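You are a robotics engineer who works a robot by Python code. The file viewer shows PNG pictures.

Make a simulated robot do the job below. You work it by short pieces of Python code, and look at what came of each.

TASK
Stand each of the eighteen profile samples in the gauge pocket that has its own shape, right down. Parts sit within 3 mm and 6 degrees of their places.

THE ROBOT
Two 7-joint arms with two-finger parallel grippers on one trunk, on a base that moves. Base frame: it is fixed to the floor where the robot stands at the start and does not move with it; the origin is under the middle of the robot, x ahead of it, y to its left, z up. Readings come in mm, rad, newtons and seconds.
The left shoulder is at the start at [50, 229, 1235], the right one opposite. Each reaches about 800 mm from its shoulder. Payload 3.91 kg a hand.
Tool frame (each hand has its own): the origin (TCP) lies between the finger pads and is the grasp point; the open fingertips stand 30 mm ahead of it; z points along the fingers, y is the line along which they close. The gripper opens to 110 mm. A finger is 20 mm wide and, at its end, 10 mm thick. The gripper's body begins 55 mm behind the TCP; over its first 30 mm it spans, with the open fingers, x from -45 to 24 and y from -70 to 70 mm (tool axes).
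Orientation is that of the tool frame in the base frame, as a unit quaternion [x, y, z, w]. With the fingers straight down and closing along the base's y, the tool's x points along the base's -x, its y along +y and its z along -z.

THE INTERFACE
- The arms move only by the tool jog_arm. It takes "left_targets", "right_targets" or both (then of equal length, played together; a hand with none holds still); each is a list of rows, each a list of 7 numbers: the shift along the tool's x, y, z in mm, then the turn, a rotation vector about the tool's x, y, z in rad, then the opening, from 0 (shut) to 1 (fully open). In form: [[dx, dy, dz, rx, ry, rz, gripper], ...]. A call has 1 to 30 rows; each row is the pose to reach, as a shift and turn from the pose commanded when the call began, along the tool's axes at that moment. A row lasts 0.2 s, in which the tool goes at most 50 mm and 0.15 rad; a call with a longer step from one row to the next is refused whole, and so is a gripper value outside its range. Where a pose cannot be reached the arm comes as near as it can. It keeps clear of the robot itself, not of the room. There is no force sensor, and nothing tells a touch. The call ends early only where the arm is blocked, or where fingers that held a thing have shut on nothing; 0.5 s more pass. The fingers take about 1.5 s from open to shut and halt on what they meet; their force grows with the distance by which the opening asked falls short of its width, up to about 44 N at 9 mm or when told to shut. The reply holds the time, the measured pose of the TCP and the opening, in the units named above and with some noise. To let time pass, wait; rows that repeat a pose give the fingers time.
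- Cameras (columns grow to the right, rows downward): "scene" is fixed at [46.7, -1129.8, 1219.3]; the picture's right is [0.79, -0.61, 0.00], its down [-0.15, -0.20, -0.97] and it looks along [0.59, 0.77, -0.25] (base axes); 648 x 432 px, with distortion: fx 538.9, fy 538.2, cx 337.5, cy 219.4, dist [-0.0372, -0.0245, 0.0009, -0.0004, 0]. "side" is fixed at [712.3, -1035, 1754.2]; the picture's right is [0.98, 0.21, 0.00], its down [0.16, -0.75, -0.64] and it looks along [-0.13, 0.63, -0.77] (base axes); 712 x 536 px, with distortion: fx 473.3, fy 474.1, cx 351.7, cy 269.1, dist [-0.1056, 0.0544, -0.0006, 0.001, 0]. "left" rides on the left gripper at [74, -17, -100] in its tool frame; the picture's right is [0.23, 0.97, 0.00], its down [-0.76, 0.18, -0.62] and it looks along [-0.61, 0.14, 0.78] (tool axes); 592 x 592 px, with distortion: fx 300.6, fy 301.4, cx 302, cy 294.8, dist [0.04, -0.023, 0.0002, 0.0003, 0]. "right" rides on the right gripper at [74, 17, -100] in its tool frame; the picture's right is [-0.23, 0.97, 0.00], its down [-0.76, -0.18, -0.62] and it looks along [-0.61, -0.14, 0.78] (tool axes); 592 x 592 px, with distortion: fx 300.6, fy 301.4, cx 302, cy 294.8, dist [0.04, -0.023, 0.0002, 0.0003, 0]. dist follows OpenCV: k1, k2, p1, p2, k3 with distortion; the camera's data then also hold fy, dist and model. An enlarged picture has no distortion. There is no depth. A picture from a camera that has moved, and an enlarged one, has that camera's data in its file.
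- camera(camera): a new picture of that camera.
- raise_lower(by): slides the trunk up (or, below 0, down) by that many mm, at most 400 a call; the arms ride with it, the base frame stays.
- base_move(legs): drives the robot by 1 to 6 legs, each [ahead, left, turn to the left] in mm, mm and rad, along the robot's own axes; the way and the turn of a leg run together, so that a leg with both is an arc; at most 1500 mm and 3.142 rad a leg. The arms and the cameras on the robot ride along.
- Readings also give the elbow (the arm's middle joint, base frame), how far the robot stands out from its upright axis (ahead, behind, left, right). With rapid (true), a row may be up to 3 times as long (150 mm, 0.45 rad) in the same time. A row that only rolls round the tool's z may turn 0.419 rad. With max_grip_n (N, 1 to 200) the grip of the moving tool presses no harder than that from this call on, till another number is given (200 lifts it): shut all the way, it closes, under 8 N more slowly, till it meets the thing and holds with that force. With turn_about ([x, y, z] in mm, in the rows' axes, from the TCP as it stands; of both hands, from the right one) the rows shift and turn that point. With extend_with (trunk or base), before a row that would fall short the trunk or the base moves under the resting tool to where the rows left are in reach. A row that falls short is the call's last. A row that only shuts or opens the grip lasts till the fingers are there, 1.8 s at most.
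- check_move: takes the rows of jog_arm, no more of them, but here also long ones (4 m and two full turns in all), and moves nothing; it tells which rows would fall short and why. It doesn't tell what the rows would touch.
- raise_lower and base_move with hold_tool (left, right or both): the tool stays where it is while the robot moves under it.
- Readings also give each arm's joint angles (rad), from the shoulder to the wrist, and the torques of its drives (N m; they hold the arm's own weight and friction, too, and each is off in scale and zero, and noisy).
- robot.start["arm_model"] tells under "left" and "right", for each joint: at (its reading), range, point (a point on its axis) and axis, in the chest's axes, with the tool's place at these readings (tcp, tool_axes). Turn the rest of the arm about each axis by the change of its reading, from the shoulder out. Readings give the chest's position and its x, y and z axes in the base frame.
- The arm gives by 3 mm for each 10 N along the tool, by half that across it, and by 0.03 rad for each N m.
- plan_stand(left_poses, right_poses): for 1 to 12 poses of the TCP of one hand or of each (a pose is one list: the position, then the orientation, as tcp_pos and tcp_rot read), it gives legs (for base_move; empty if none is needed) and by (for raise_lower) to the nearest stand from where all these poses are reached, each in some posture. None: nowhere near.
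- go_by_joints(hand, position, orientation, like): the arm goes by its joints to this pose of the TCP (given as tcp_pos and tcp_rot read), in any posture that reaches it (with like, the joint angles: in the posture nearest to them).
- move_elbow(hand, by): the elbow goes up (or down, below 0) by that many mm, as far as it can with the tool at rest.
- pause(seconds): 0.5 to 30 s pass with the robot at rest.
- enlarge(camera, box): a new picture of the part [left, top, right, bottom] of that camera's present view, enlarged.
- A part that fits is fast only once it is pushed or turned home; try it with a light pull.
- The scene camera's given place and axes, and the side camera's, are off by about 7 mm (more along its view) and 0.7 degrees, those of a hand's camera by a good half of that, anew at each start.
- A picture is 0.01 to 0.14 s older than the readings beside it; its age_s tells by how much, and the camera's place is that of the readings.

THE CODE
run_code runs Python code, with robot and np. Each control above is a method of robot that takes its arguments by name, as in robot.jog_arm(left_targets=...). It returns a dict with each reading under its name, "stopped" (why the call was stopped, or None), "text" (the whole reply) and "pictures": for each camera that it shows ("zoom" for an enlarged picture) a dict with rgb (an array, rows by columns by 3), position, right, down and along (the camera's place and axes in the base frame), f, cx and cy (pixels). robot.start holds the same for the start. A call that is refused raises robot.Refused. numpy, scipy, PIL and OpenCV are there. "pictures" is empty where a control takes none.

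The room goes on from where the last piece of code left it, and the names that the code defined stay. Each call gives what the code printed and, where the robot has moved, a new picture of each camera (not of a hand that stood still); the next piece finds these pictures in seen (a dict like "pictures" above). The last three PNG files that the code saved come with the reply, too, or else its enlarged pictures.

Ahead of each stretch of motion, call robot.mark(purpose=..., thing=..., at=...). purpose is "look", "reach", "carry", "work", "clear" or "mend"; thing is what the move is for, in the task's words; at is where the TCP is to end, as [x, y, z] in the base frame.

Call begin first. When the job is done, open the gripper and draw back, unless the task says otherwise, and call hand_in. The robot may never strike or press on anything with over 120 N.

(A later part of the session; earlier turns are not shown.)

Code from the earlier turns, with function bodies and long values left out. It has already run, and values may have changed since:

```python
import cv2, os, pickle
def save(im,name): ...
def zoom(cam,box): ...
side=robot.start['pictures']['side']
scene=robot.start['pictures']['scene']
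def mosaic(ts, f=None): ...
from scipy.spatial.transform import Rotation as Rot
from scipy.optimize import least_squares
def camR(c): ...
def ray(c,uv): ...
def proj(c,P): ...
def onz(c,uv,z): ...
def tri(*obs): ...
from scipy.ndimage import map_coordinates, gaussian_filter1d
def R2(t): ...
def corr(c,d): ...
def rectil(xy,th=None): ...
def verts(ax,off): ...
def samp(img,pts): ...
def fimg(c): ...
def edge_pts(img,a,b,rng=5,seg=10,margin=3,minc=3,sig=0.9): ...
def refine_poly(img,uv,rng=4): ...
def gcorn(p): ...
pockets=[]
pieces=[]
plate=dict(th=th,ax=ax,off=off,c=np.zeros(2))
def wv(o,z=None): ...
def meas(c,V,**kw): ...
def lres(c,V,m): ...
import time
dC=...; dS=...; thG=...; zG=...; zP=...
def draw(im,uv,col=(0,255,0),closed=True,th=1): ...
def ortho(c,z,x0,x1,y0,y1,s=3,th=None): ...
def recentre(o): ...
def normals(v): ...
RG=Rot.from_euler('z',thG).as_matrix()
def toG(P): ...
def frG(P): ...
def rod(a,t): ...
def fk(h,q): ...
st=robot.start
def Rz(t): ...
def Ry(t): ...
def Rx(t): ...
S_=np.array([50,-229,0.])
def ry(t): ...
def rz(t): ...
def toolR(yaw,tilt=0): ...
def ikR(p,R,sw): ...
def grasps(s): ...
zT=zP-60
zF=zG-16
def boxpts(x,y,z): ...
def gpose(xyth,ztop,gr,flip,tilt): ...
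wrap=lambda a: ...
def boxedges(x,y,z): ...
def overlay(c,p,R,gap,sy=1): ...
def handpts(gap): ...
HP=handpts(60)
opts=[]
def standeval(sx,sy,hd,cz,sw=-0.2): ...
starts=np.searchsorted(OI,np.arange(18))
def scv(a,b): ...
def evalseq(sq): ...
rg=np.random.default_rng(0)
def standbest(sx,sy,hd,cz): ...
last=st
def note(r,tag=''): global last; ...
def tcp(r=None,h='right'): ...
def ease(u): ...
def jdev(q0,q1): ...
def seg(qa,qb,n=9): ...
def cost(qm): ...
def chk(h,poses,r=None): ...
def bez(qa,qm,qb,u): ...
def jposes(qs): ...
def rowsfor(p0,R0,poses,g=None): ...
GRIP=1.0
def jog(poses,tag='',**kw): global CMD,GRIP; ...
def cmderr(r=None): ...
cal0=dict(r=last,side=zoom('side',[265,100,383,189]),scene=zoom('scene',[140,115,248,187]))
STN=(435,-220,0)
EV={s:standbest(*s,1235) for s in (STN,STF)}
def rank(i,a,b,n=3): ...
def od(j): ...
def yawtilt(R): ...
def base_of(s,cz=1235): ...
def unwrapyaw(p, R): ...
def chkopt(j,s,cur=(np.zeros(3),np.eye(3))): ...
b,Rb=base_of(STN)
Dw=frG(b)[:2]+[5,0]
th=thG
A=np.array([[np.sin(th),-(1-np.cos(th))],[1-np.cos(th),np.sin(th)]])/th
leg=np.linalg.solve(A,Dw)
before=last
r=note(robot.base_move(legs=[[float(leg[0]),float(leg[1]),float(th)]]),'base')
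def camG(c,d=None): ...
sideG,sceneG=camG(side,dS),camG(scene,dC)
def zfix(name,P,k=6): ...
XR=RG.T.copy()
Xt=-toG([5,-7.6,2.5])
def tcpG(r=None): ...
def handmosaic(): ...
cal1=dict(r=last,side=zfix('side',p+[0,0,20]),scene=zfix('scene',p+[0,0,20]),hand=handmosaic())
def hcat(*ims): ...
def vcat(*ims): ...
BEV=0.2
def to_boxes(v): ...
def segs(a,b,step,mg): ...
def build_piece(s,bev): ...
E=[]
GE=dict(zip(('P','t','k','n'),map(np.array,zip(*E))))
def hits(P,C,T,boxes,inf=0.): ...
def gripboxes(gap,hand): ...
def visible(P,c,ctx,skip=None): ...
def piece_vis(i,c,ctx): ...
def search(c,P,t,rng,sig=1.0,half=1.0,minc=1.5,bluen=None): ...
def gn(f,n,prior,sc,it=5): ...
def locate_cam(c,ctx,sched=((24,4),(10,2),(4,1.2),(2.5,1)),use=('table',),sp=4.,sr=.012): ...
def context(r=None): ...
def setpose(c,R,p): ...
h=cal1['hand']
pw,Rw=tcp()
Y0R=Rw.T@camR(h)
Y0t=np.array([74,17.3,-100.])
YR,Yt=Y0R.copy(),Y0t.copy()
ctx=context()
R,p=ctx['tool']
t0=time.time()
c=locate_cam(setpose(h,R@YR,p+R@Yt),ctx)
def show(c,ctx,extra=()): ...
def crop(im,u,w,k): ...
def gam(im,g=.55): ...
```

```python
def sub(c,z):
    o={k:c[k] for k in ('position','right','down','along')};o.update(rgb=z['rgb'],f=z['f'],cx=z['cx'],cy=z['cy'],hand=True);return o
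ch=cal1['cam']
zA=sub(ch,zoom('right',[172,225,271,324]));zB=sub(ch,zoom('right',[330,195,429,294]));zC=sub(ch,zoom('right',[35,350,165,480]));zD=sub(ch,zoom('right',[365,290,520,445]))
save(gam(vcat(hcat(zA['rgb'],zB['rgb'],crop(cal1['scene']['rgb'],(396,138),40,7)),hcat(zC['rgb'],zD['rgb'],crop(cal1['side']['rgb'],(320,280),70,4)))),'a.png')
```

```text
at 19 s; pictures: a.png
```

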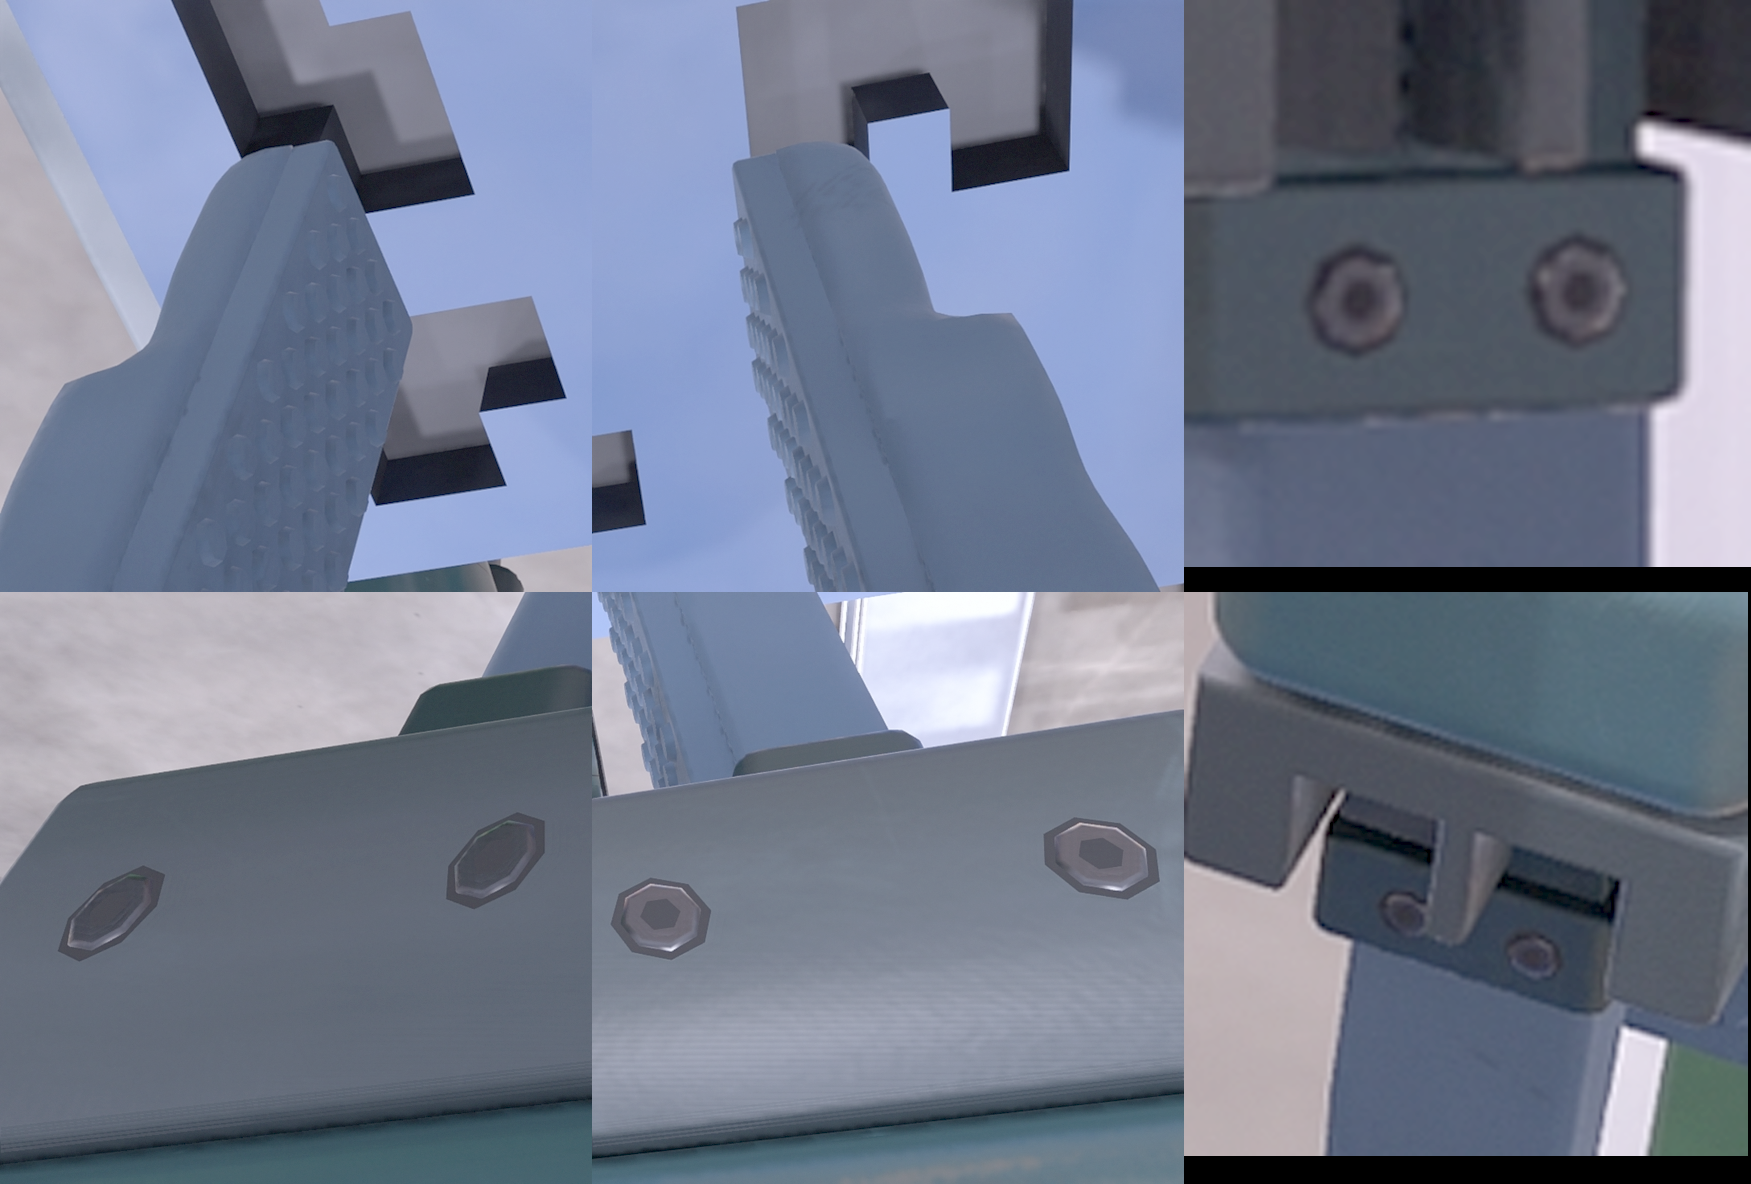

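```python
R,p=ctx['tool']
def uncrop(x,y,x0,y0,u,w,k): return ((x-x0+.5)/k-.5-w+u[0],(y-y0+.5)/k-.5-w+u[1])
def res(x):
    Rt=Rot.from_rotvec(x[3:6]).as_matrix()@R;pt=p+x[:3];hw,gy,s1,s2,sx,sz,fx,fy,fz=x[6:15];r=[]
    def add(c,q,uv,sd): r.extend((proj(c,Rt@np.array(q)+pt)-uv)/sd)
    add(zA,[hw,-gy,30],(333,138),2);add(zA,[-hw,-gy,30],(413,323),2);add(zB,[hw,gy,30],(732-592,161),2)
    add(zC,[sx,-s2,sz],(111.5,913.5-592),1.5);add(zC,[sx,-s1,sz],(496,860.5-592),1.5);add(zD,[sx,s1,sz],(661-592,918.5-592),1.5);add(zD,[sx,s2,sz],(1101.5-592,858-592),1.5)
    add(cal1['scene'],[-hw,-gy,30],(267,351.4),.7);add(cal1['scene'],[hw,-gy,30],(319.4,348.2),.7)
    add(cal1['scene'],[-fx,fy,fz],uncrop(1358,300,1184,0,(396,138),40,7),.5);add(cal1['scene'],[fx,fy,fz],uncrop(1578,291,1184,0,(396,138),40,7),.5)
    add(cal1['side'],[-fx,fy,fz],uncrop(1407,913,1184,592,(320,280),70,4),.5);add(cal1['side'],[fx,fy,fz],uncrop(1533,954,1184,592,(320,280),70,4),.5)
    return np.r_[r,x[3:5]/.002,x[5]/.01,(hw-10)/.5,(gy-30.1)/.4,(sx-24)/1.]
r=least_squares(res,np.r_[np.zeros(6),10,30,20,43,24,-62,5,48,-49],x_scale='jac');print(r.x,np.degrees(r.x[3:6]),r.fun)
Rt=Rot.from_rotvec(r.x[3:6]).as_matrix()@R;pt=p+r.x[:3]
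YR=Rt.T@camR(ch);Yt=Rt.T@(ch['position']-pt);print(Yt,np.degrees(Rot.from_matrix(YR@Y0R.T).as_rotvec()))
# noise of the readings
S=[robot.camera(camera='right')['pictures']['right'] for _ in range(10)]
print(np.array([s['position'] for s in S]).std(0),np.degrees(np.array([Rot.from_matrix(camR(s)@camR(S[0]).T).as_rotvec() for s in S]).std(0)))
print(np.mean([Rw.T@(s['position']-pw) for s in S],0))
for rr in (st,):
    pp,RR=tcp(rr);print(RR.T@(rr['pictures']['right']['position']-pp))
pp,RR=tcp(before);print(RR.T@(before['pictures']['right']['position']-pp))
pp,RR=tcp(last);print(RR.T@(last['pictures']['right']['position']-pp))
```

```text
[  2.77  -0.97   1.02   0.    -0.     0.     9.74  31.12  25.43  46.37  23.59 -65.54   5.53  46.81 -49.63] [ 0.04 -0.04  0.18] [ 0.31 -0.25  0.41  0.71 -0.43 -0.07 -0.32 -0.19  0.22 -0.1   0.23  0.09 -0.21  0.19  0.62  0.37 -0.54 -0.31 -0.63 -0.49 -0.71 -0.65  0.48  0.9   0.56  0.86
  0.38 -0.37  0.31 -0.53  2.54 -0.41]
[  74.53   20.77 -101.96] [-0.26  0.2  -0.4 ]
[0. 0. 0.] [0. 0. 0.]
[  74.27   17.69 -100.01]
[ 73.34  17.35 -99.95]
Traceback (most recent call last):
  File "code33", line 22, in <module>
    pp,RR=tcp(before);print(RR.T@(before['pictures']['right']['position']-pp))
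                                  ~~~~~~~~~~~~~~~~~~^^^^^^^^^
KeyError: 'right'
at 19 s; pictures: none, as the robot has not moved
```

```python
XR=rz(np.radians(.1))@RG.T;Xt=pt-XR@pw
CMD=[pt.copy(),XR@Rw]   # from here on the commanded pose is tracked in the gauge frame
def curstand(r=None):
    r=r or last;A=XR@np.array(r['chest axes']).T;c=XR@np.array(r['chest position'])+Xt;S=c+A@S_
    return (S[0],S[1],np.degrees(np.arctan2(A[1,0],A[0,0]))),c
S0,c=curstand();print(S0,c)
for cz in (1233,1170):
    EV[S0]=standbest(*S0,cz)
    print(cz)
    for i in range(18):
        if rank(i,S0,S0)[0][1]>.2: print(i,'P%d'%pieces[i]['pk'],' | '.join('#%d %.2f %s'%(j,v,od(j)) for j,v in rank(i,S0,S0)))
def legdist(b): return min(np.hypot(592-b[0],max(0,abs(b[1]-y)-20)) for y in (15,-458))
print(legdist(c))
keys=[];M1=[];M2=[];Q1=[];Q2=[];BS=[]
for hd in (15,25,35,45,55,65,75):
    for by in range(-200,121,30):
        mx=max(x for x in range(200,400,2) if legdist((x,by))>=312)
        for bx in sorted({mx,min(mx,280),min(mx,325),240}):
            S=np.array([bx,by,0])+rz(np.radians(hd))@S_;m,b,q7=standbest(S[0],S[1],hd,1233)
            keys.append((bx,by,hd*4));M1.append(m[:,:2].min(1));M2.append(m[:,2:].min(1));Q1.append(q7[:,0]);Q2.append(q7[:,3])
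m,b,q7=EV[S0]=standbest(*S0,1233);keys.append((int(c[0]),int(c[1]),int(S0[2]*4)));M1.append(m[:,:2].min(1));M2.append(m[:,2:].min(1));Q1.append(q7[:,0]);Q2.append(q7[:,3])
K=np.array(keys);M1=np.array(M1);M2=np.array(M2);Q1=np.array(Q1);Q2=np.array(Q2)
T=np.array([np.maximum.reduceat(scv(a,slice(None)),starts,axis=1) for a in range(len(K))],dtype=np.float32)
for lim in (400,290):
  cands=[k for k in range(len(K)) if K[k,0]<=lim]
  for n in (2,3,4):
    bb=(-9,)
    for rep in range(12):
        sq=[len(K)-1]+list(rg.choice(cands,size=n))
        for sweep in range(3):
            for j in range(1,n+1): sq[j]=max(cands,key=lambda c:evalseq(sq[:j]+[c]+sq[j+1:])[0])
        e=evalseq(sq)
        if e[0]>bb[0]: bb=(*e,list(sq))
    print(lim,n,K[bb[3]].tolist(),bb[1],[(i,K[a].tolist(),K[b].tolist()) for i,(a,b) in enumerate(bb[2]) if a!=b])
```

```text
(np.float64(354.42307236123895), np.float64(-205.70100884210905), np.float64(3.50704461357159)) [ 290.51   19.81 1233.62]
1233
0 P5 #53 0.97 ax1 t0 -167>90 | #38 0.97 ax1 t0 13>-90 | #23 0.97 ax0 t0 -77>-180
1 P15 #71 0.50 ax1 t15 -9>-90 | #80 0.50 ax1 t-15 171>90 | #81 0.44 ax1 t-10 171>90
4 P17 #164 1.00 ax0 t0 -116>-180 | #163 0.97 ax0 t-5 -116>-180 | #162 0.95 ax0 t-10 -116>-180
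6 P1 #258 0.88 ax1 t-25 178>-180 | #241 0.88 ax1 t25 -2>0 | #242 0.85 ax1 t30 -2>0
7 P6 #304 0.67 ax1 t0 -161>-180 | #303 0.56 ax1 t-5 -161>-180 | #305 0.23 ax1 t5 -161>-180
10 P0 #405 0.89 ax1 t-15 -150>-180 | #404 0.86 ax1 t-20 -150>-180 | #403 0.84 ax1 t-25 -150>-180
11 P3 #438 0.96 ax1 t0 172>0 | #439 0.94 ax1 t5 172>0 | #437 0.93 ax1 t-5 172>0
14 P16 #512 0.73 ax0 t20 -48>-180 | #511 0.71 ax0 t15 -48>-180 | #513 0.65 ax0 t25 -48>-180
1170
0 P5 #53 0.97 ax1 t0 -167>90 | #38 0.97 ax1 t0 13>-90 | #23 0.97 ax0 t0 -77>-180
1 P15 #69 0.38 ax1 t5 -9>-90 | #82 0.38 ax1 t-5 171>90 | #81 0.35 ax1 t-10 171>90
2 P11 #100 0.24 ax1 t-40 179>-180 | #101 0.03 ax1 t-35 179>-180 | #99 -0.23 ax1 t30 -1>0
4 P17 #164 1.00 ax0 t0 -116>-180 | #163 0.97 ax0 t-5 -116>-180 | #165 0.97 ax0 t5 -116>-180
6 P1 #240 0.90 ax1 t20 -2>0 | #259 0.90 ax1 t-20 178>-180 | #258 0.88 ax1 t-25 178>-180
7 P6 #304 0.84 ax1 t0 -161>-180 | #305 0.51 ax1 t5 -161>-180 | #303 0.46 ax1 t-5 -161>-180
10 P0 #406 0.91 ax1 t-10 -150>-180 | #405 0.89 ax1 t-15 -150>-180 | #404 0.86 ax1 t-20 -150>-180
11 P3 #438 0.96 ax1 t0 172>0 | #439 0.94 ax1 t5 172>0 | #437 0.93 ax1 t-5 172>0
14 P16 #512 0.62 ax0 t20 -48>-180 | #510 0.48 ax0 t10 -48>-180 | #511 0.46 ax0 t15 -48>-180
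301.49222978740687
400 2 [[290, 19, 14], [280, -140, 220], [348, -200, 100]] [0.97 0.5  0.42 0.3  1.   0.74 1.   0.93 0.65 0.64 0.99 0.96 0.27 1.   0.73 0.77 0.89 0.44] [(3, [280, -140, 220], [348, -200, 100])]
400 3 [[290, 19, 14], [310, -140, 220], [348, -200, 100], [282, -50, 100]] [0.97 0.5  0.63 0.69 1.   0.74 1.   0.93 0.65 0.63 0.99 0.96 0.61 1.   0.73 0.77 0.89 0.57] [(3, [310, -140, 220], [348, -200, 100]), (12, [348, -200, 100], [282, -50, 100])]
400 4 [[290, 19, 14], [280, -20, 140], [280, -20, 60], [310, -140, 260], [348, -200, 100]] [0.97 0.63 0.86 0.69 1.   0.74 1.   0.93 0.65 0.63 0.99 0.96 0.71 1.   0.73 0.77 0.89 0.73] [(3, [310, -140, 260], [348, -200, 100]), (12, [280, -20, 140], [280, -20, 60])]
290 2 [[290, 19, 14], [280, -140, 220], [280, -200, 180]] [0.97 0.5  0.42 0.3  1.   0.5  1.   0.74 0.6  0.84 0.9  0.96 0.27 0.95 0.73 0.41 0.69 0.44] [(3, [280, -140, 220], [280, -200, 180])]
290 3 [[290, 19, 14], [280, -140, 260], [280, -200, 180], [240, -200, 180]] [0.97 0.5  0.51 0.64 1.   0.5  1.   0.85 0.6  0.84 0.98 0.96 0.41 0.95 0.73 0.41 0.69 0.47] [(2, [280, -200, 180], [240, -200, 180]), (3, [280, -140, 260], [280, -200, 180])]
290 4 [[290, 19, 14], [280, -170, 260], [280, -200, 220], [280, -200, 180], [240, -170, 100]] [0.97 0.5  0.63 0.47 1.   0.5  1.   0.98 0.6  0.84 0.99 0.96 0.76 0.95 0.9  0.41 0.69 0.63] [(2, [280, -200, 220], [280, -200, 180]), (3, [280, -170, 260], [280, -200, 220]), (12, [280, -200, 180], [240, -170, 100])]
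at 19 s; pictures: none, as the robot has not moved
```

```python
def branch(p,R,stand=None):
    b,Rb=base_of(stand or curstand()[0],1233.5);hd=np.arctan2(Rb[1,0],Rb[0,0])
    return unwrapyaw((p-b)@Rb+[0,0,1235],Rb.T@R)+hd
def timeparam(f,us,v0=14,v1=7,acc=14,vmax=46,wmax=.142):
    P=[f(u) for u in us]
    ds=np.array([max(np.linalg.norm(a[0]-b[0]),Rot.from_matrix(a[1].T@b[1]).magnitude()*vmax/wmax) for a,b in zip(P[:-1],P[1:])])+1e-9
    s=np.r_[0,np.cumsum(ds)];m=(s[1:]+s[:-1])/2
    v=np.minimum(vmax,np.minimum(np.sqrt(v0**2+2*acc*m),np.sqrt(v1**2+2*acc*.6*(s[-1]-m))))
    t=np.r_[0,np.cumsum(ds/v)];n=max(1,int(np.ceil(t[-1])))
    return [f(u) for u in np.interp(np.linspace(0,t[-1],n+1)[1:],t,us)]
def arc(A,B,zc0,zc1,g0,g1,hump=14,stand=None,**kw):
    (p0,R0),(p1,R1)=A,B;y0,y1=branch(p0,R0,stand),branch(p1,R1,stand);t0,t1=yawtilt(R0)[1],yawtilt(R1)[1]
    e0=Rot.from_matrix(toolR(y0,t0).T@R0).as_rotvec();e1=Rot.from_matrix(toolR(y1,t1).T@R1).as_rotvec()
    zc0=max(zc0,p0[2]);zc1=max(zc1,p1[2])
    def f(u):
        w=np.clip(u,0,1);e=ease(w);p=p0+(p1-p0)*e
        p[2]=zc0+u*(zc0-p0[2]) if u<0 else (zc1+(u-1)*(p1[2]-zc1) if u>1 else zc0+(zc1-zc0)*e+hump*4*w*(1-w))
        return p,toolR(y0+(y1-y0)*e,t0+(t1-t0)*e)@Rot.from_rotvec(e0+(e1-e0)*e).as_matrix(),float(g0+(g1-g0)*min(1,e*2))
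    return timeparam(f,np.r_[np.linspace(-1,0,25)[:-1],np.linspace(0,1,120),np.linspace(1,2,25)[1:]],**kw)
def boxdist(P,T,boxes):
    q=(P-T[1])@T[0];return np.linalg.norm(np.maximum(np.maximum(boxes[None,:,0]-q[:,None],q[:,None]-boxes[None,:,1]),0),axis=-1).min(1)
def boxsurf(B,step=6):
    out=[]
    for lo,hi in B:
        g=[np.linspace(a,b,max(2,int((b-a)/step)+1)) for a,b in zip(lo,hi)];P=np.array(np.meshgrid(*g)).reshape(3,-1).T
        out.append(P[((P==lo)|(P==hi)).any(1)])
    return np.vstack(out)
def handsurf(gap):
    g=gap/2;B=[]
    for sg in (1,-1):
        for x,t,z0,z1 in ((10,10,0,30),(11,18,-45,6)):
            y=sorted([sg*g,sg*(g+t)]);B.append([[-x,y[0],z0],[x,y[1],z1]])
    return np.vstack([boxsurf(np.array(B,float),5),boxsurf(np.array([[[-24,-57,-105],[24,57,-55]],[[-45,-21,-105],[-24,21,-60]]],float),15)])
def clear(poses,i,held=None):
    best={}
    def up(k,d): best[k]=min(best.get(k,999),float(d))
    for p,R,g in poses:
        gap=g*110 if held is None else held[2];H=handsurf(gap)@R.T+p;Sp=HP[-3:,:3]@R.T+p;rad=np.r_[np.zeros(len(H)),HP[-3:,3]];H=np.vstack([H,Sp])
        up('board',1147-(H[:,0]+rad).max());up('gauge',(H[:,2]-rad).min()-zG)
        up('cab',(boxdist(H,(np.eye(3),np.zeros(3)),np.array([[[680,115,0],[1200,700,970]]]))-rad).min())
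        if held is not None:
            Q=(boxsurf(pieces[i]['boxes'],10)@held[0].T+held[1])@R.T+p;H=np.vstack([H,Q]);rad=np.r_[rad,np.zeros(len(Q))];up('board_s',1147-Q[:,0].max())
        for k,s in enumerate(pieces):
            if (k==i and held is not None) or np.linalg.norm(s['T'][1][:2]-p[:2])>190: continue
            up(k,(boxdist(H,s['T'],s['boxes'])-rad).min())
    return {k:round(v,1) for k,v in best.items() if v<18}
OBS=[]
def look(use=('table',),full=False):
    ctx=context();R,p=ctx['tool']
    h=handmosaic() if full else mosaic([zoom('right',[x,0,x+340,340]) for x in (0,252)],f=520.)
    k=h['f']/850
    c=locate_cam(setpose(h,R@YR,p+R@Yt),ctx,sched=((16*k,3*k),(8*k,1.5),(3.5,1.2),(2.5,1)),use=use,sp=2.,sr=.006)
    Rt=camR(c)@YR.T;pt=c['position']-Rt@Yt;ctx['tool']=(Rt,pt);f=c['fit']
    OBS.append(dict(rd=tcp(),cam=(c['position'].copy(),camR(c)),given=(h['position'].copy(),camR(h)),cmd=(CMD[0].copy(),CMD[1].copy()),sd=f['sd'],q=last['right_joint angles'],t=last['t']))
    print('look n=%d med %.2f inl %.2f sd'%(f['n'],f['med'],f['inl']),f['sd'][:3],'| seen-read',pt-p,np.degrees(Rot.from_matrix(Rt@R.T).as_rotvec()),'| seen-cmd',pt-CMD[0],np.degrees(Rot.from_matrix(Rt@CMD[1].T).as_rotvec()))
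    return c,ctx
def held_nom(o):
    s=pieces[o['i']];p,R=o['P'][0],o['R'][0];return R.T@s['T'][0],R.T@(s['T'][1]-p),s['gr'][o['a']]['w']
NAMES={0:'narrow E',1:'square stepped',2:'square U',3:'long stepped',4:'square H',5:'narrow Z',6:'wide Z',7:'narrow L',8:'cross',9:'wide U',10:'square L',11:'narrow notched',12:'narrow H',13:'square notched',14:'wide E',15:'narrow T',16:'tongue-and-groove',17:'square T'}
def mark(purpose,i,p): robot.mark(purpose=purpose,thing=NAMES[i]+' profile sample',at=[round(float(v),1) for v in XR.T@(np.asarray(p)-Xt)])
o=opts[53];i=o['i'];w=pieces[i]['gr'][o['a']]['w'];go=(w+16)/110
ps=arc(CMD,(o['P'][0]+[0,0,45],o['R'][0]),953,953,GRIP,go,hump=20)
print(len(ps),clear(ps+[(o['P'][0],o['R'][0],go)],i))
mark('reach',i,o['P'][0]);jog(ps,'pre');c,ctx=look();print(last['right_finger_gap'],last['t'])
save(show(c,ctx),'a.png')
```

```text
7 {'gauge': 9.0, 0: 8.0}
look n=513 med 0.19 inl 0.93 sd [0.22 0.17 0.23] | seen-read [ 1.65  1.3  -2.75] [0.19 0.14 0.05] | seen-cmd [-0.69  2.42 -0.98] [-0.08  0.3   0.24]
73.8 20.6
at 21 s; pictures: scene, right, side, a.png
```

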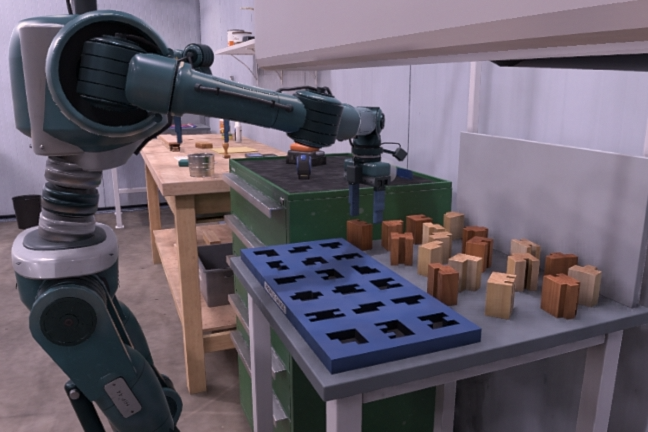

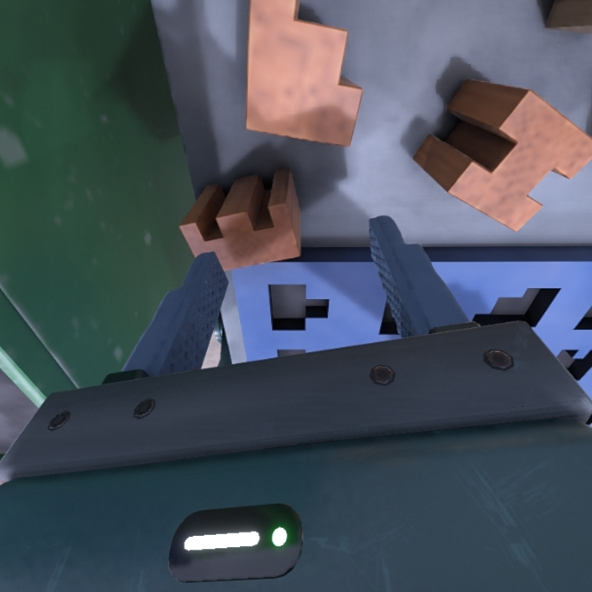

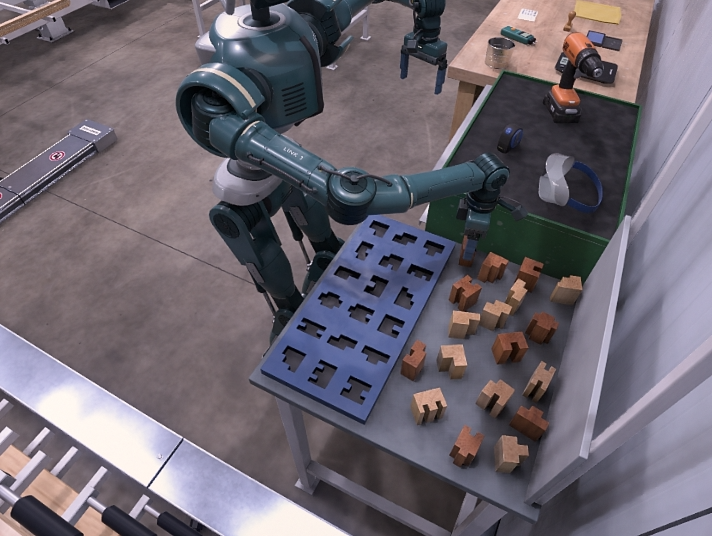

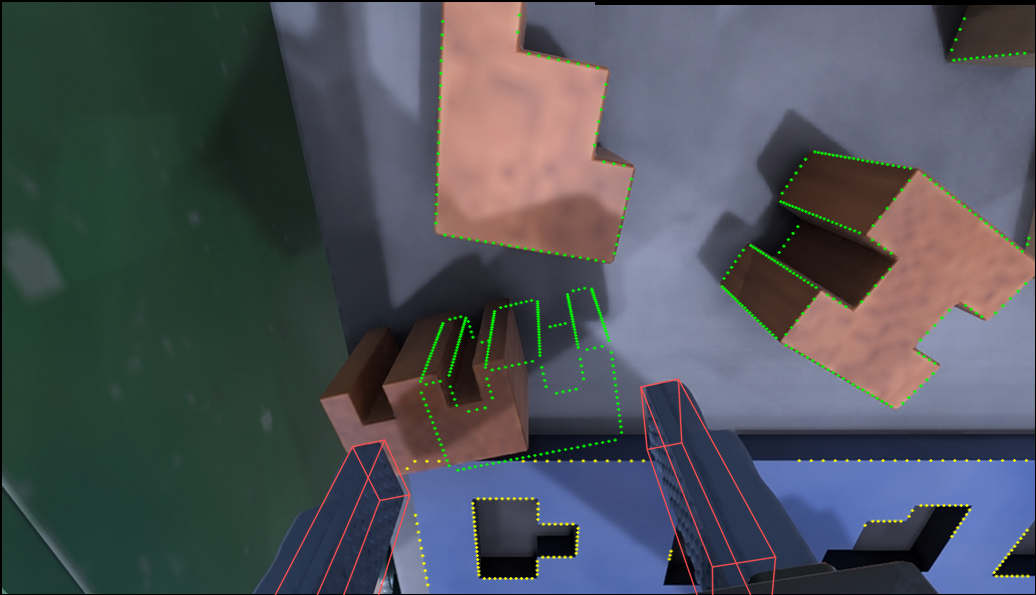

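```python
P=np.array([865,10,890.]);a=zfix('side',P);b=zfix('scene',P)
save(hcat(show(a,ctx),show(b,ctx)),'a.png');print(last['text'])
```

```text
t: 20.6
left_tcp_pos: [651.4, 212.1, 1100.9]
left_tcp_rot: [-0.487, 0.874, -0.002, 0.0]
left_finger_gap: 109.9
left_joint angles: [1.897, 1.538, -1.679, 2.323, -1.414, 1.719, -1.126]
left_joint torques: [5.32, -1.9, 3.87, -0.68, -0.04, 0.0, -0.01]
left_elbow: [472.7, 452.2, 1244.5]
right_tcp_pos: [833.5, -233.2, 955.3]
right_tcp_rot: [1.0, -0.021, -0.002, 0.002]
right_finger_gap: 73.8
right_joint angles: [1.335, 0.178, -1.445, 1.005, -1.81, 1.518, 0.658]
right_joint torques: [12.79, 0.75, 5.7, 0.89, 0.09, -0.2, -0.01]
right_elbow: [580.4, -389.8, 1165.1]
right joints allow a turn about the tool's z of: [2.443, -3.665]
trunk travel left (down, up): [-456.0, 47.0]
robot x, y, heading: [288.0, -59.5, -0.202]
stands out: [671.0, 295.0, 601.0, 331.0]
chest position: [288.8, -61.2, 1235.1]
chest axes: [[0.9795, -0.2015, 0.0], [0.2015, 0.9795, -0.0002], [0.0001, 0.0002, 1.0]]
at 21 s; pictures: a.png
```

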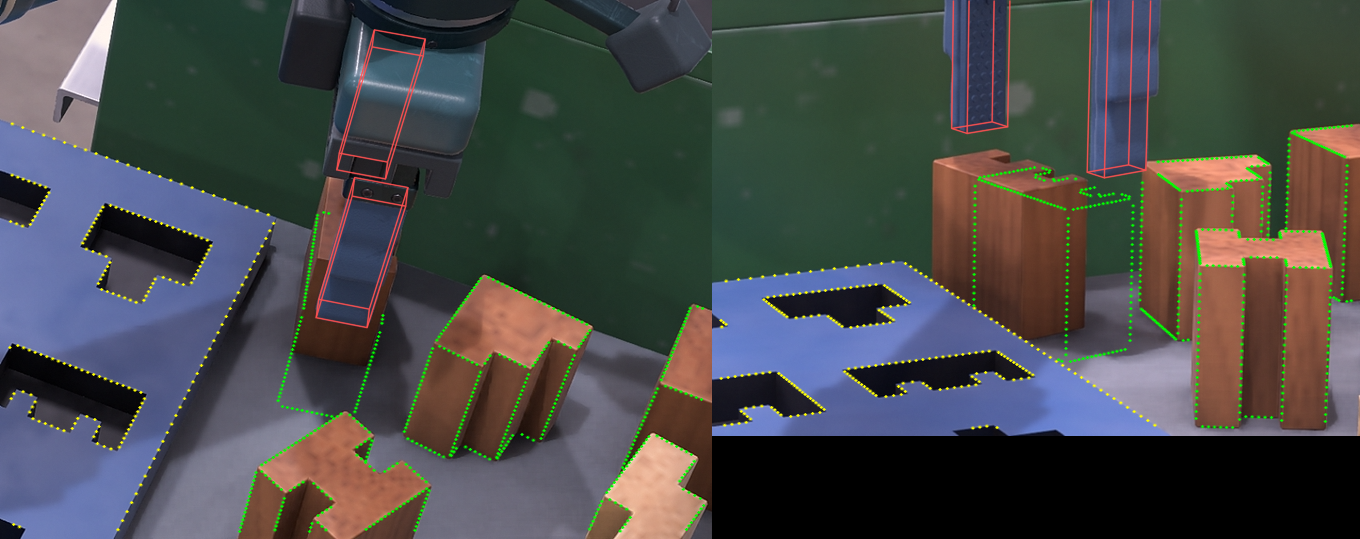

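```python
def moveT(T,x):
    R,t=T;c=t+R@[0,0,30];R2_=Rot.from_rotvec(x[3:6]).as_matrix()@R;return R2_,c+x[:3]-R2_@[0,0,30]
def fit_piece(i,cams,ctx,sched=(3,1.5,.8,.6),sd=(3,3,3,.03,.03,.05),quiet=False):
    s=pieces[i];T0=s['T'];E=s['E']
    for rng in sched:
        T=s['T'];M=[]
        for c in cams:
            ok,c1,c2=piece_vis(i,c,ctx)
            if s['state']!='held': ok&=E['kind']!=1
            if ok.sum()==0: continue
            k=c['f']/((T[1]+[0,0,30]-c['position'])@c['along'])
            u,n,g,gm=search(c,E['P'][ok]@T[0].T+T[1],E['t'][ok]@T[0].T,max(2.,rng*k),max(1.,rng*k/4))
            sil=(np.minimum(c1,c2)<-.05)[ok][g];w=np.where(sil,1,.5)*np.minimum(1,gm[g]/8)*(1 if c.get('hand') else .8)
            M.append((c,E['P'][ok][g],u[g],n[g],w/k,k,E['kind'][ok][g]))
        d0=np.r_[T[1]+T[0]@[0,0,30]-T0[1]-T0[0]@[0,0,30],Rot.from_matrix(T[0]@T0[0].T).as_rotvec()]
        def f(x):
            R,t=moveT(T,x);return np.concatenate([((proj(c,P@R.T+t)-u)*n).sum(1)*w for c,P,u,n,w,k,_ in M])
        x,r,C=gn(f,6,lambda x:(x+d0)/np.array(sd),max(.2,rng/3));s['T']=moveT(T,x)
    R,t=s['T'];info=[(len(P),round(float(np.median(abs(((proj(c,P@R.T+t)-u)*n).sum(1)))/k),2)) for c,P,u,n,w,k,_ in M if len(P)]
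    s['fit']=dict(info=info,sd=np.sqrt(np.diag(C)),inl=float(np.mean(abs(r)<.25)))
    if not quiet: print('fit',i,info,'inl %.2f'%s['fit']['inl'],'sd',s['fit']['sd'][:3],np.degrees(s['fit']['sd'][3:]),'moved',t-T0[1],np.degrees(Rot.from_matrix(R@T0[0].T).as_rotvec()))
    return s['T']
PLANAR=(5,5,.1,.001,.001,.1)
q=onz(c,[(321,400),(528,450),(385,386)],zP);print(q)
s=pieces[0];v=s['v']@s['T'][0][:2,:2].T+s['T'][1][:2];print(v)
s['T']=(s['T'][0],s['T'][1]+np.r_[(q[0,:2]+q[1,:2])/2-s['T'][1][:2],0])
fit_piece(0,[c,a,b],ctx,sd=PLANAR);print(s['T'])
save(hcat(show(c,ctx)[150:,200:800],show(a,ctx)[100:,200:500],show(b,ctx)[:,150:450]),'a.png')
```

```text
[[869.49  57.23 906.05]
 [851.7   -5.91 906.05]
 [874.03  36.93 906.05]]
[[843.21  20.3 ]
 [874.3   27.22]
 [876.38  17.9 ]
 [865.29  15.43]
 [867.68   4.71]
 [878.77   7.17]
 [882.48  -9.52]
 [871.4  -11.99]
 [873.8  -22.74]
 [884.84 -20.29]
 [886.89 -29.52]
 [855.83 -36.44]]
fit 0 [(219, 0.11), (53, 0.17), (150, 0.2)] inl 0.93 sd [0.03 0.03 0.04] [0.05 0.05 0.07] moved [0.2  0.57 0.22] [ 0.01 -0.02 -0.01]
(array([[ 0.98, -0.22, -0.  ],
       [ 0.22,  0.98, -0.  ],
       [ 0.  ,  0.  ,  1.  ]]), array([860.79,  26.23, 846.27]))
at 21 s; pictures: a.png
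```

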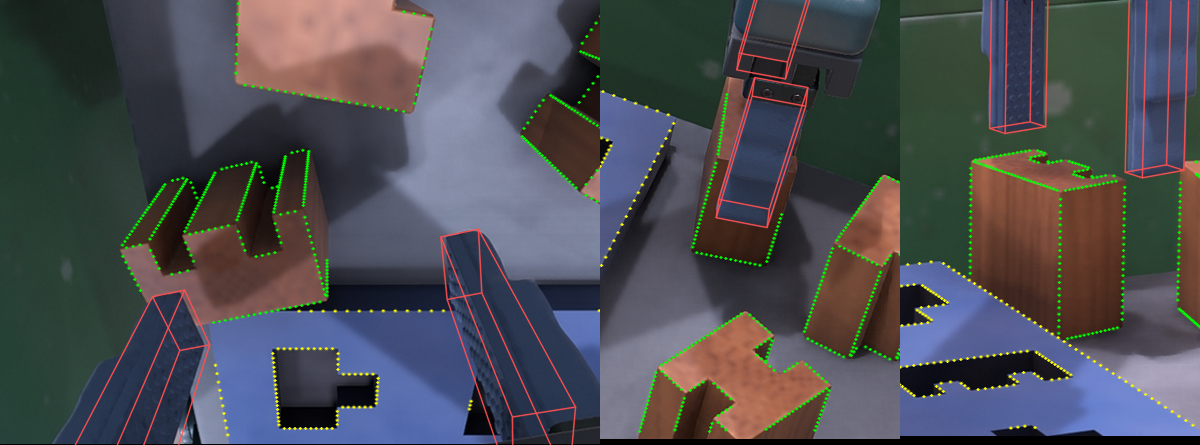

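```python
ERR=[np.zeros(3),np.eye(3)]
def seterr(ctx):
    global ERR
    Rt,pt=ctx['tool'];ERR=[pt-CMD[0],Rt@CMD[1].T]
def want(p,R): return np.asarray(p)-ERR[0],ERR[1].T@R
def mkopt(i,a,flip,k,t):
    s=pieces[i];R,p=s['T'];s['G']=np.r_[p[:2],np.arctan2(R[1,0],R[0,0])];gr=s['gr'][a]
    p1,R1,y1=gpose(s['G'],zP,gr,flip,np.radians(t));p2,R2_,y2=gpose(np.r_[pockets[s['pk']]['G'],k*np.pi/2],zF+60,gr,flip,np.radians(t))
    return dict(i=i,a=a,flip=flip,k=k,t=t,y1=wrap(y1),y2=wrap(y2),P=np.array([p1,p1+[0,0,85],p2+[0,0,80],p2]),R=np.array([R1,R1,R2_,R2_]),w=gr['w'])
def reopt(o): return mkopt(*[o[k] for k in ('i','a','flip','k','t')])
seterr(ctx);o=reopt(opts[53])
B=want(o['P'][0],o['R'][0]);ps=arc(CMD,B,CMD[0][2],B[0][2]+38,GRIP,GRIP,hump=3,v0=10,v1=6,acc=8)
print(len(ps),clear([(p+ERR[0],R,g) for p,R,g in ps],0))
mark('reach',0,o['P'][0]);jog(ps+[(*B,0.)],'grasp',max_grip_n=22);print(last['right_finger_gap'],last['t'])
pieces[0]['state']='held'
c,ctx=look(full=True)
def zhand(c,i):
    s=pieces[i];R,t=s['T'];full=dict(c);full.update(f=300.6,fy=301.4,cx=302,cy=294.8,dist=np.array([0.04,-0.023,0.0002,0.0003,0]))
    u=proj(full,s['E']['P']@R.T+t);lo,hi=u.min(0),u.max(0);w=max(hi-lo)+36;m=np.clip((lo+hi)/2-w/2,0,592-w)
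    return sub(c,zoom('right',[m[0],m[1],m[0]+w,m[1]+w]))
P=pieces[0]['T'][1]+[0,0,30];a=zfix('side',P);b=zfix('scene',P)
fit_piece(0,[c,a,b],ctx)
def inhand(i,ctx): R,p=ctx['tool'];T=pieces[i]['T'];return R.T@T[0],R.T@(T[1]-p),ctx['gap']
HELD=inhand(0,ctx);print(HELD[1],held_nom(o)[1],np.degrees(Rot.from_matrix(HELD[0]@held_nom(o)[0].T).as_rotvec()))
save(hcat(show(c,ctx)[500:1100,450:1200],show(b,ctx)[:,150:450]),'a.png')
```

```text
5 {'gauge': 9.0, 0: 7.9}
57.9 23.1
look n=123 med 0.18 inl 0.87 sd [0.25 0.14 0.31] | seen-read [ 1.76 -1.28 -2.44] [ 0.3  -0.15 -0.18] | seen-cmd [-0.49 -0.31 -2.54] [ 0.3  -0.18 -0.09]
fit 0 [(217, 0.14), (63, 0.45), (74, 0.23)] inl 0.83 sd [0.04 0.03 0.05] [0.08 0.1  0.09] moved [ 0.4  -2.8   0.12] [-0.05 -0.72  0.31]
[ 1.11  0.38 59.1 ] [ 1.28  2.82 60.66] [-0.27 -0.55 -0.33]
at 23 s; pictures: scene, right, side, a.png
```

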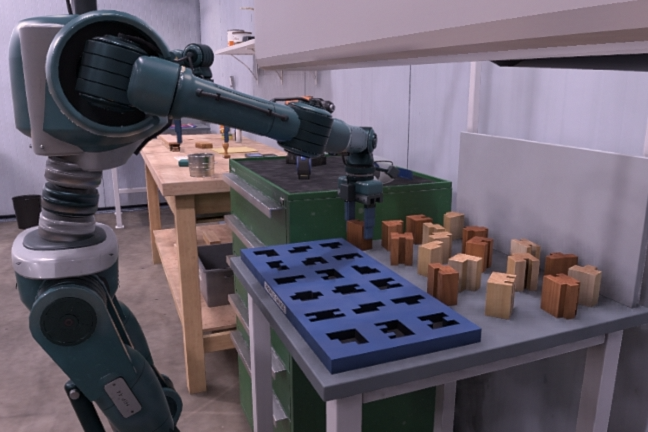

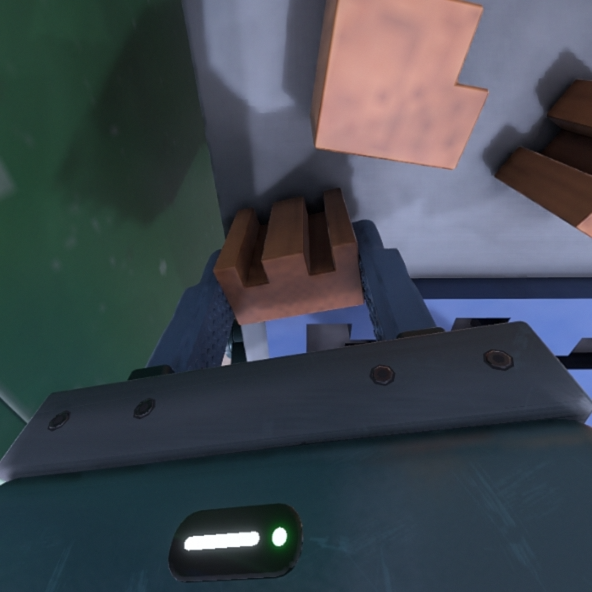

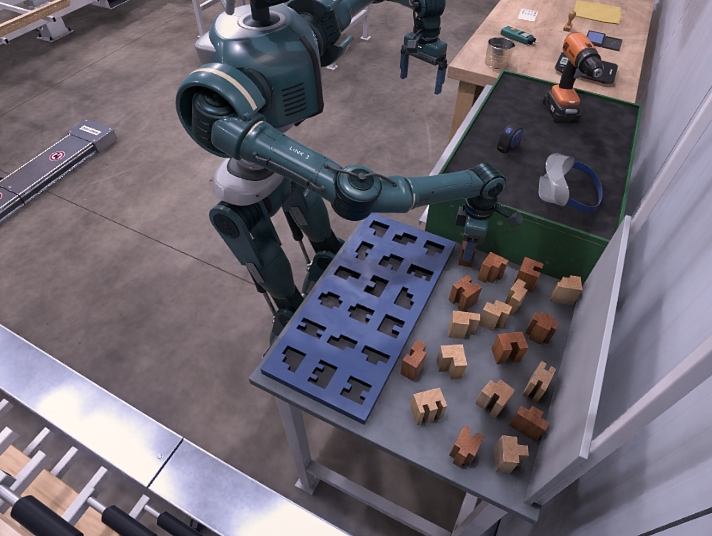

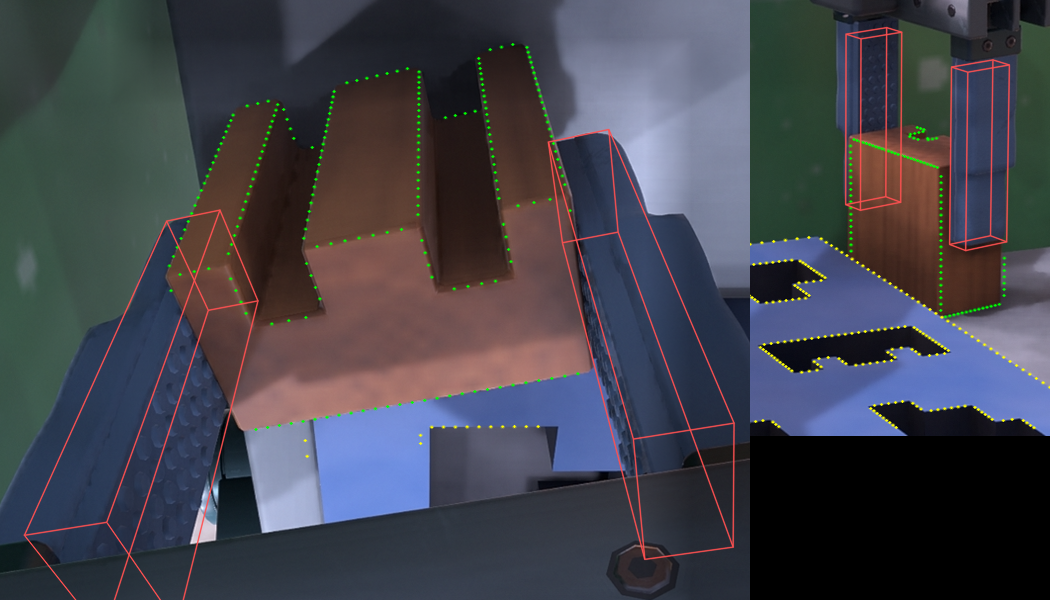

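```python
def target(o,zb):
    Rp=rz(o['k']*np.pi/2);tp=np.r_[pockets[pieces[o['i']]['pk']]['G'],zb];R=Rp@HELD[0].T;return tp-R@HELD[1],R
def measure(o,fixed=True):
    global HELD,VIEW
    i=o['i'];s=pieces[i];R,p=context()['tool'];s['T']=(R@HELD[0],p+R@HELD[1])
    c,ctx=look(full=True);R,p=ctx['tool'];s['T']=(R@HELD[0],p+R@HELD[1]);cams=[c]
    if fixed:
        P=s['T'][1]+[0,0,25];cams+=[zfix('side',P),zfix('scene',P)]
    fit_piece(i,cams,ctx,sched=(2,1,.7,.6),sd=(1,1,1,.02,.02,.02))
    H=inhand(i,ctx);print('in-hand change',H[1]-HELD[1],np.degrees(Rot.from_matrix(H[0]@HELD[0].T).as_rotvec()));HELD=H
    R,t=s['T'];Rp=rz(o['k']*np.pi/2);d=t-np.r_[pockets[s['pk']]['G'],zG];V=np.c_[s['v'],np.zeros(len(s['v']))];dv=V@R.T-V@Rp.T+d
    print('OFFSET',d,np.degrees(Rot.from_matrix(R@Rp.T).as_rotvec()),'worst corner %.2f'%abs(dv[:,:2]).max())
    VIEW=(cams,ctx);seterr(ctx);return d,abs(dv[:,:2]).max()
def view(name='a.png'):
    cams,ctx=VIEW;ims=[cv2.resize(show(cams[0],ctx)[250:1050,300:1400],None,fx=.7,fy=.7,interpolation=cv2.INTER_AREA)]+[show(c,ctx)[40:-40,170:-170] for c in cams[1:]];save(hcat(*ims),name)
ERR=[np.array([-.5,1,-1.5]),np.eye(3)]
B=want(*target(o,zG+7));ps=arc(CMD,B,CMD[0][2]+40,B[0][2]+12,0,0,hump=12,v1=3,acc=12)
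print(len(ps),clear(ps,0,HELD));print(robot.check_move(right_targets=rowsfor(*CMD,ps))['text'])
mark('carry',0,target(o,zF)[0]);jog(ps,'carry');print(last['right_joint angles'],last['right_joint torques']);measure(o);view()
```

```text
18 {}
every row is in reach
[1.145, 0.574, -1.325, 1.611, -1.932, 1.585, 2.632] [10.5, 1.33, 6.87, 1.39, 0.08, -0.2, 0.02]
look n=651 med 0.26 inl 0.98 sd [0.09 0.1  0.06] | seen-read [-0.2   0.45 -2.22] [-0.03  0.02  0.17] | seen-cmd [ 0.25  0.12 -2.04] [-0.2  -0.09  0.09]
fit 0 [(216, 0.14), (200, 0.13), (230, 0.29)] inl 0.79 sd [0.03 0.04 0.05] [0.07 0.07 0.1 ] moved [ 0.3   0.19 -0.15] [ 0.14 -0.45 -0.55]
in-hand change [-0.19 -0.29  0.16] [ 0.45 -0.14  0.55]
OFFSET [ 1.14 -0.9   6.31] [-0.07 -0.55 -0.46] worst corner 1.27
at 27 s; pictures: scene, right, side, a.png
```

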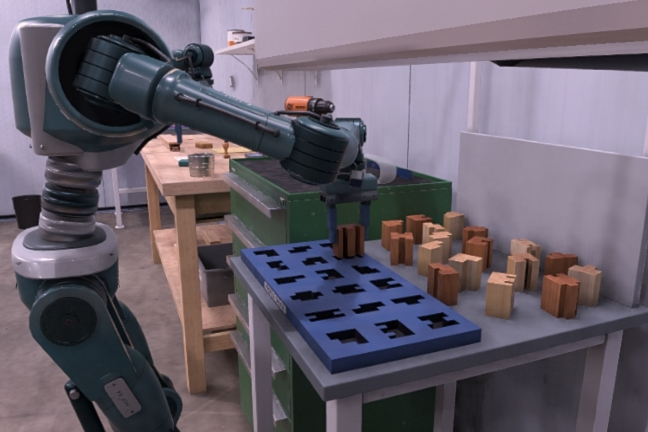

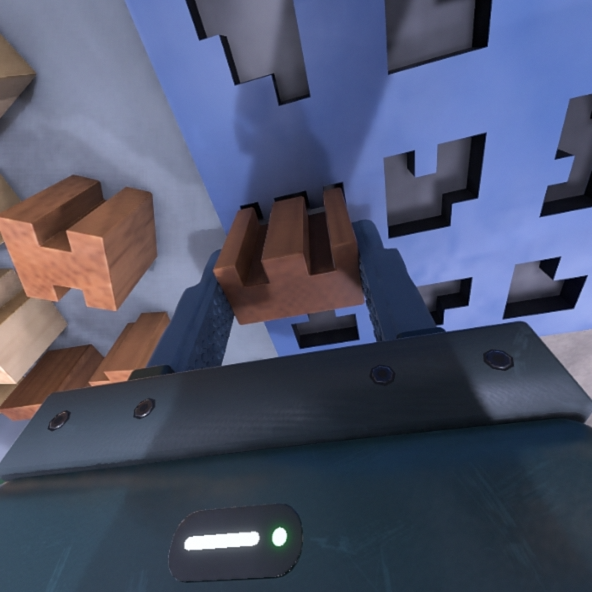

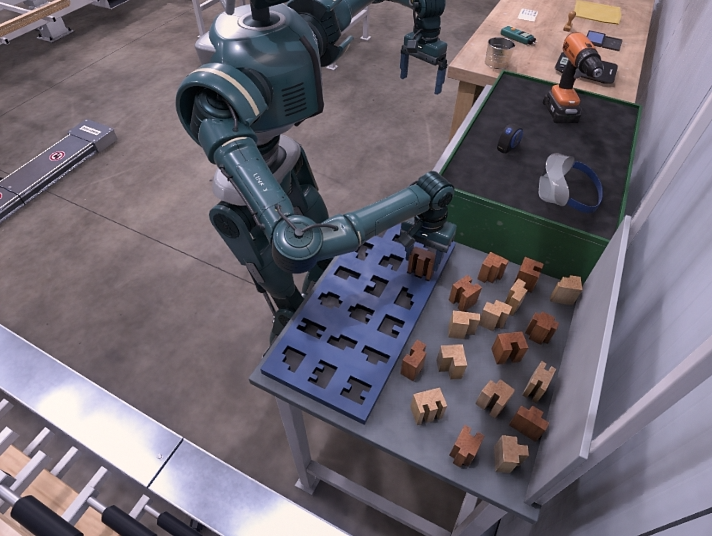

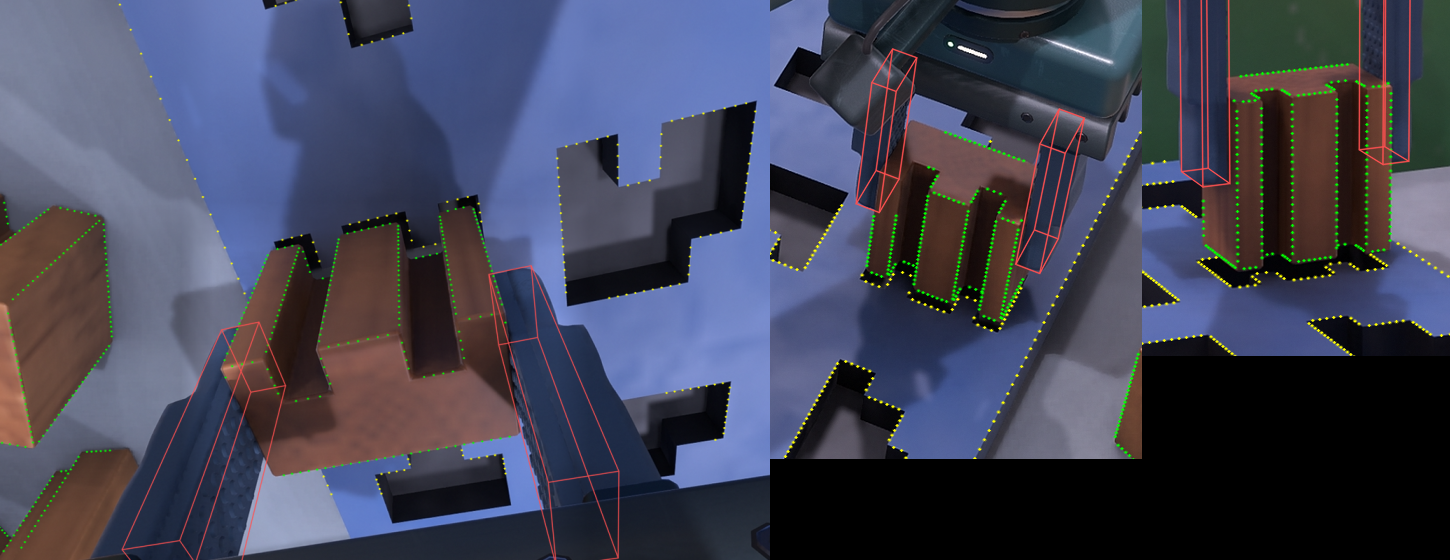

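```python
cams,ctx=VIEW;s=pieces[0];T0=s['T']
for c in cams[1:]:
    ok=visible(GE['P'],c,ctx);u,n,g,_=search(c,GE['P'][ok],GE['t'][ok],3,1,bluen=GE['n'][ok]);r=((u-proj(c,GE['P'][ok]))*n).sum(1)[g]
    print(np.linalg.lstsq(n[g][abs(r)<1.5],r[abs(r)<1.5],rcond=None)[0],np.median(abs(r)))
for bev in (.1,.2,.3,.4,.5):
    build_piece(s,bev);print('bev',bev)
    for cs in (cams[:1],cams[1:],cams):
        s['T']=T0;fit_piece(0,cs,ctx,sched=(1,.7,.6,.6),sd=(1,1,1,.02,.02,.02))
s['T']=T0;build_piece(s,BEV)
z=zhand(cams[0],0);z2=sub(cams[0],zoom('right',[260,175,359,274]))
save(gam(hcat(z2['rgb'],crop(cams[2]['rgb'],(324,240),100,3),crop(cams[1]['rgb'],(356,280),100,3)),.7),'a.png')
```

```text
[0.13 0.05] 0.12029743133555275
[-0.09  0.17] 0.16778393791862656
bev 0.1
fit 0 [(219, 0.1)] inl 0.99 sd [0.06 0.08 0.13] [0.1  0.08 0.11] moved [-0.11  0.38 -0.76] [-0.15  0.54  0.39]
fit 0 [(200, 0.1), (236, 0.13)] inl 0.95 sd [0.04 0.06 0.05] [0.12 0.06 0.13] moved [ 0.17  0.44 -0.24] [ 0.59 -0.12 -0.05]
fit 0 [(219, 0.15), (200, 0.12), (236, 0.14)] inl 0.93 sd [0.03 0.04 0.04] [0.07 0.06 0.09] moved [-0.01  0.33 -0.27] [0.29 0.04 0.23]
bev 0.2
fit 0 [(217, 0.09)] inl 0.88 sd [0.06 0.08 0.13] [0.1  0.09 0.12] moved [-0.39 -0.05  0.02] [-0.07  0.62  0.41]
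fit 0 [(199, 0.16), (234, 0.22)] inl 0.82 sd [0.04 0.06 0.05] [0.14 0.07 0.16] moved [ 0.18  0.09 -0.01] [ 0.51 -0.13 -0.25]
fit 0 [(216, 0.15), (200, 0.12), (230, 0.3)] inl 0.79 sd [0.03 0.04 0.05] [0.07 0.07 0.1 ] moved [ 0.03 -0.01  0.01] [-0.   -0.04 -0.04]
bev 0.3
fit 0 [(208, 0.11)] inl 0.89 sd [0.06 0.08 0.13] [0.1  0.1  0.12] moved [-0.52 -0.4   0.6 ] [-0.09  0.64  0.43]
fit 0 [(199, 0.19), (194, 0.29)] inl 0.82 sd [0.05 0.07 0.06] [0.15 0.08 0.17] moved [ 0.21 -0.35  0.24] [ 0.21 -0.24 -0.34]
fit 0 [(214, 0.18), (194, 0.19), (207, 0.32)] inl 0.78 sd [0.03 0.04 0.05] [0.08 0.07 0.1 ] moved [-0.05 -0.26  0.24] [-0.26 -0.05 -0.05]
bev 0.4
fit 0 [(202, 0.11)] inl 0.81 sd [0.05 0.08 0.12] [0.1  0.12 0.13] moved [-0.56 -0.74  1.16] [-0.12  0.51  0.35]
fit 0 [(191, 0.17), (185, 0.35)] inl 0.70 sd [0.05 0.07 0.06] [0.15 0.08 0.18] moved [ 0.2  -0.74  0.45] [-0.09 -0.35 -0.41]
fit 0 [(209, 0.16), (189, 0.26), (180, 0.33)] inl 0.72 sd [0.03 0.04 0.05] [0.08 0.07 0.1 ] moved [-0.21 -0.54  0.5 ] [-0.56  0.07 -0.02]
bev 0.5
fit 0 [(182, 0.08)] inl 0.84 sd [0.05 0.07 0.12] [0.1  0.1  0.12] moved [-0.69 -1.16  1.99] [0.03 0.28 0.24]
fit 0 [(163, 0.12), (174, 0.4)] inl 0.69 sd [0.05 0.08 0.06] [0.15 0.08 0.19] moved [ 0.16 -1.12  0.67] [-0.28 -0.39 -0.52]
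fit 0 [(181, 0.23), (164, 0.22), (147, 0.23)] inl 0.70 sd [0.04 0.05 0.05] [0.09 0.07 0.13] moved [-0.18 -0.63  0.6 ] [-0.09 -0.08 -0.34]
at 27 s; pictures: a.png
```

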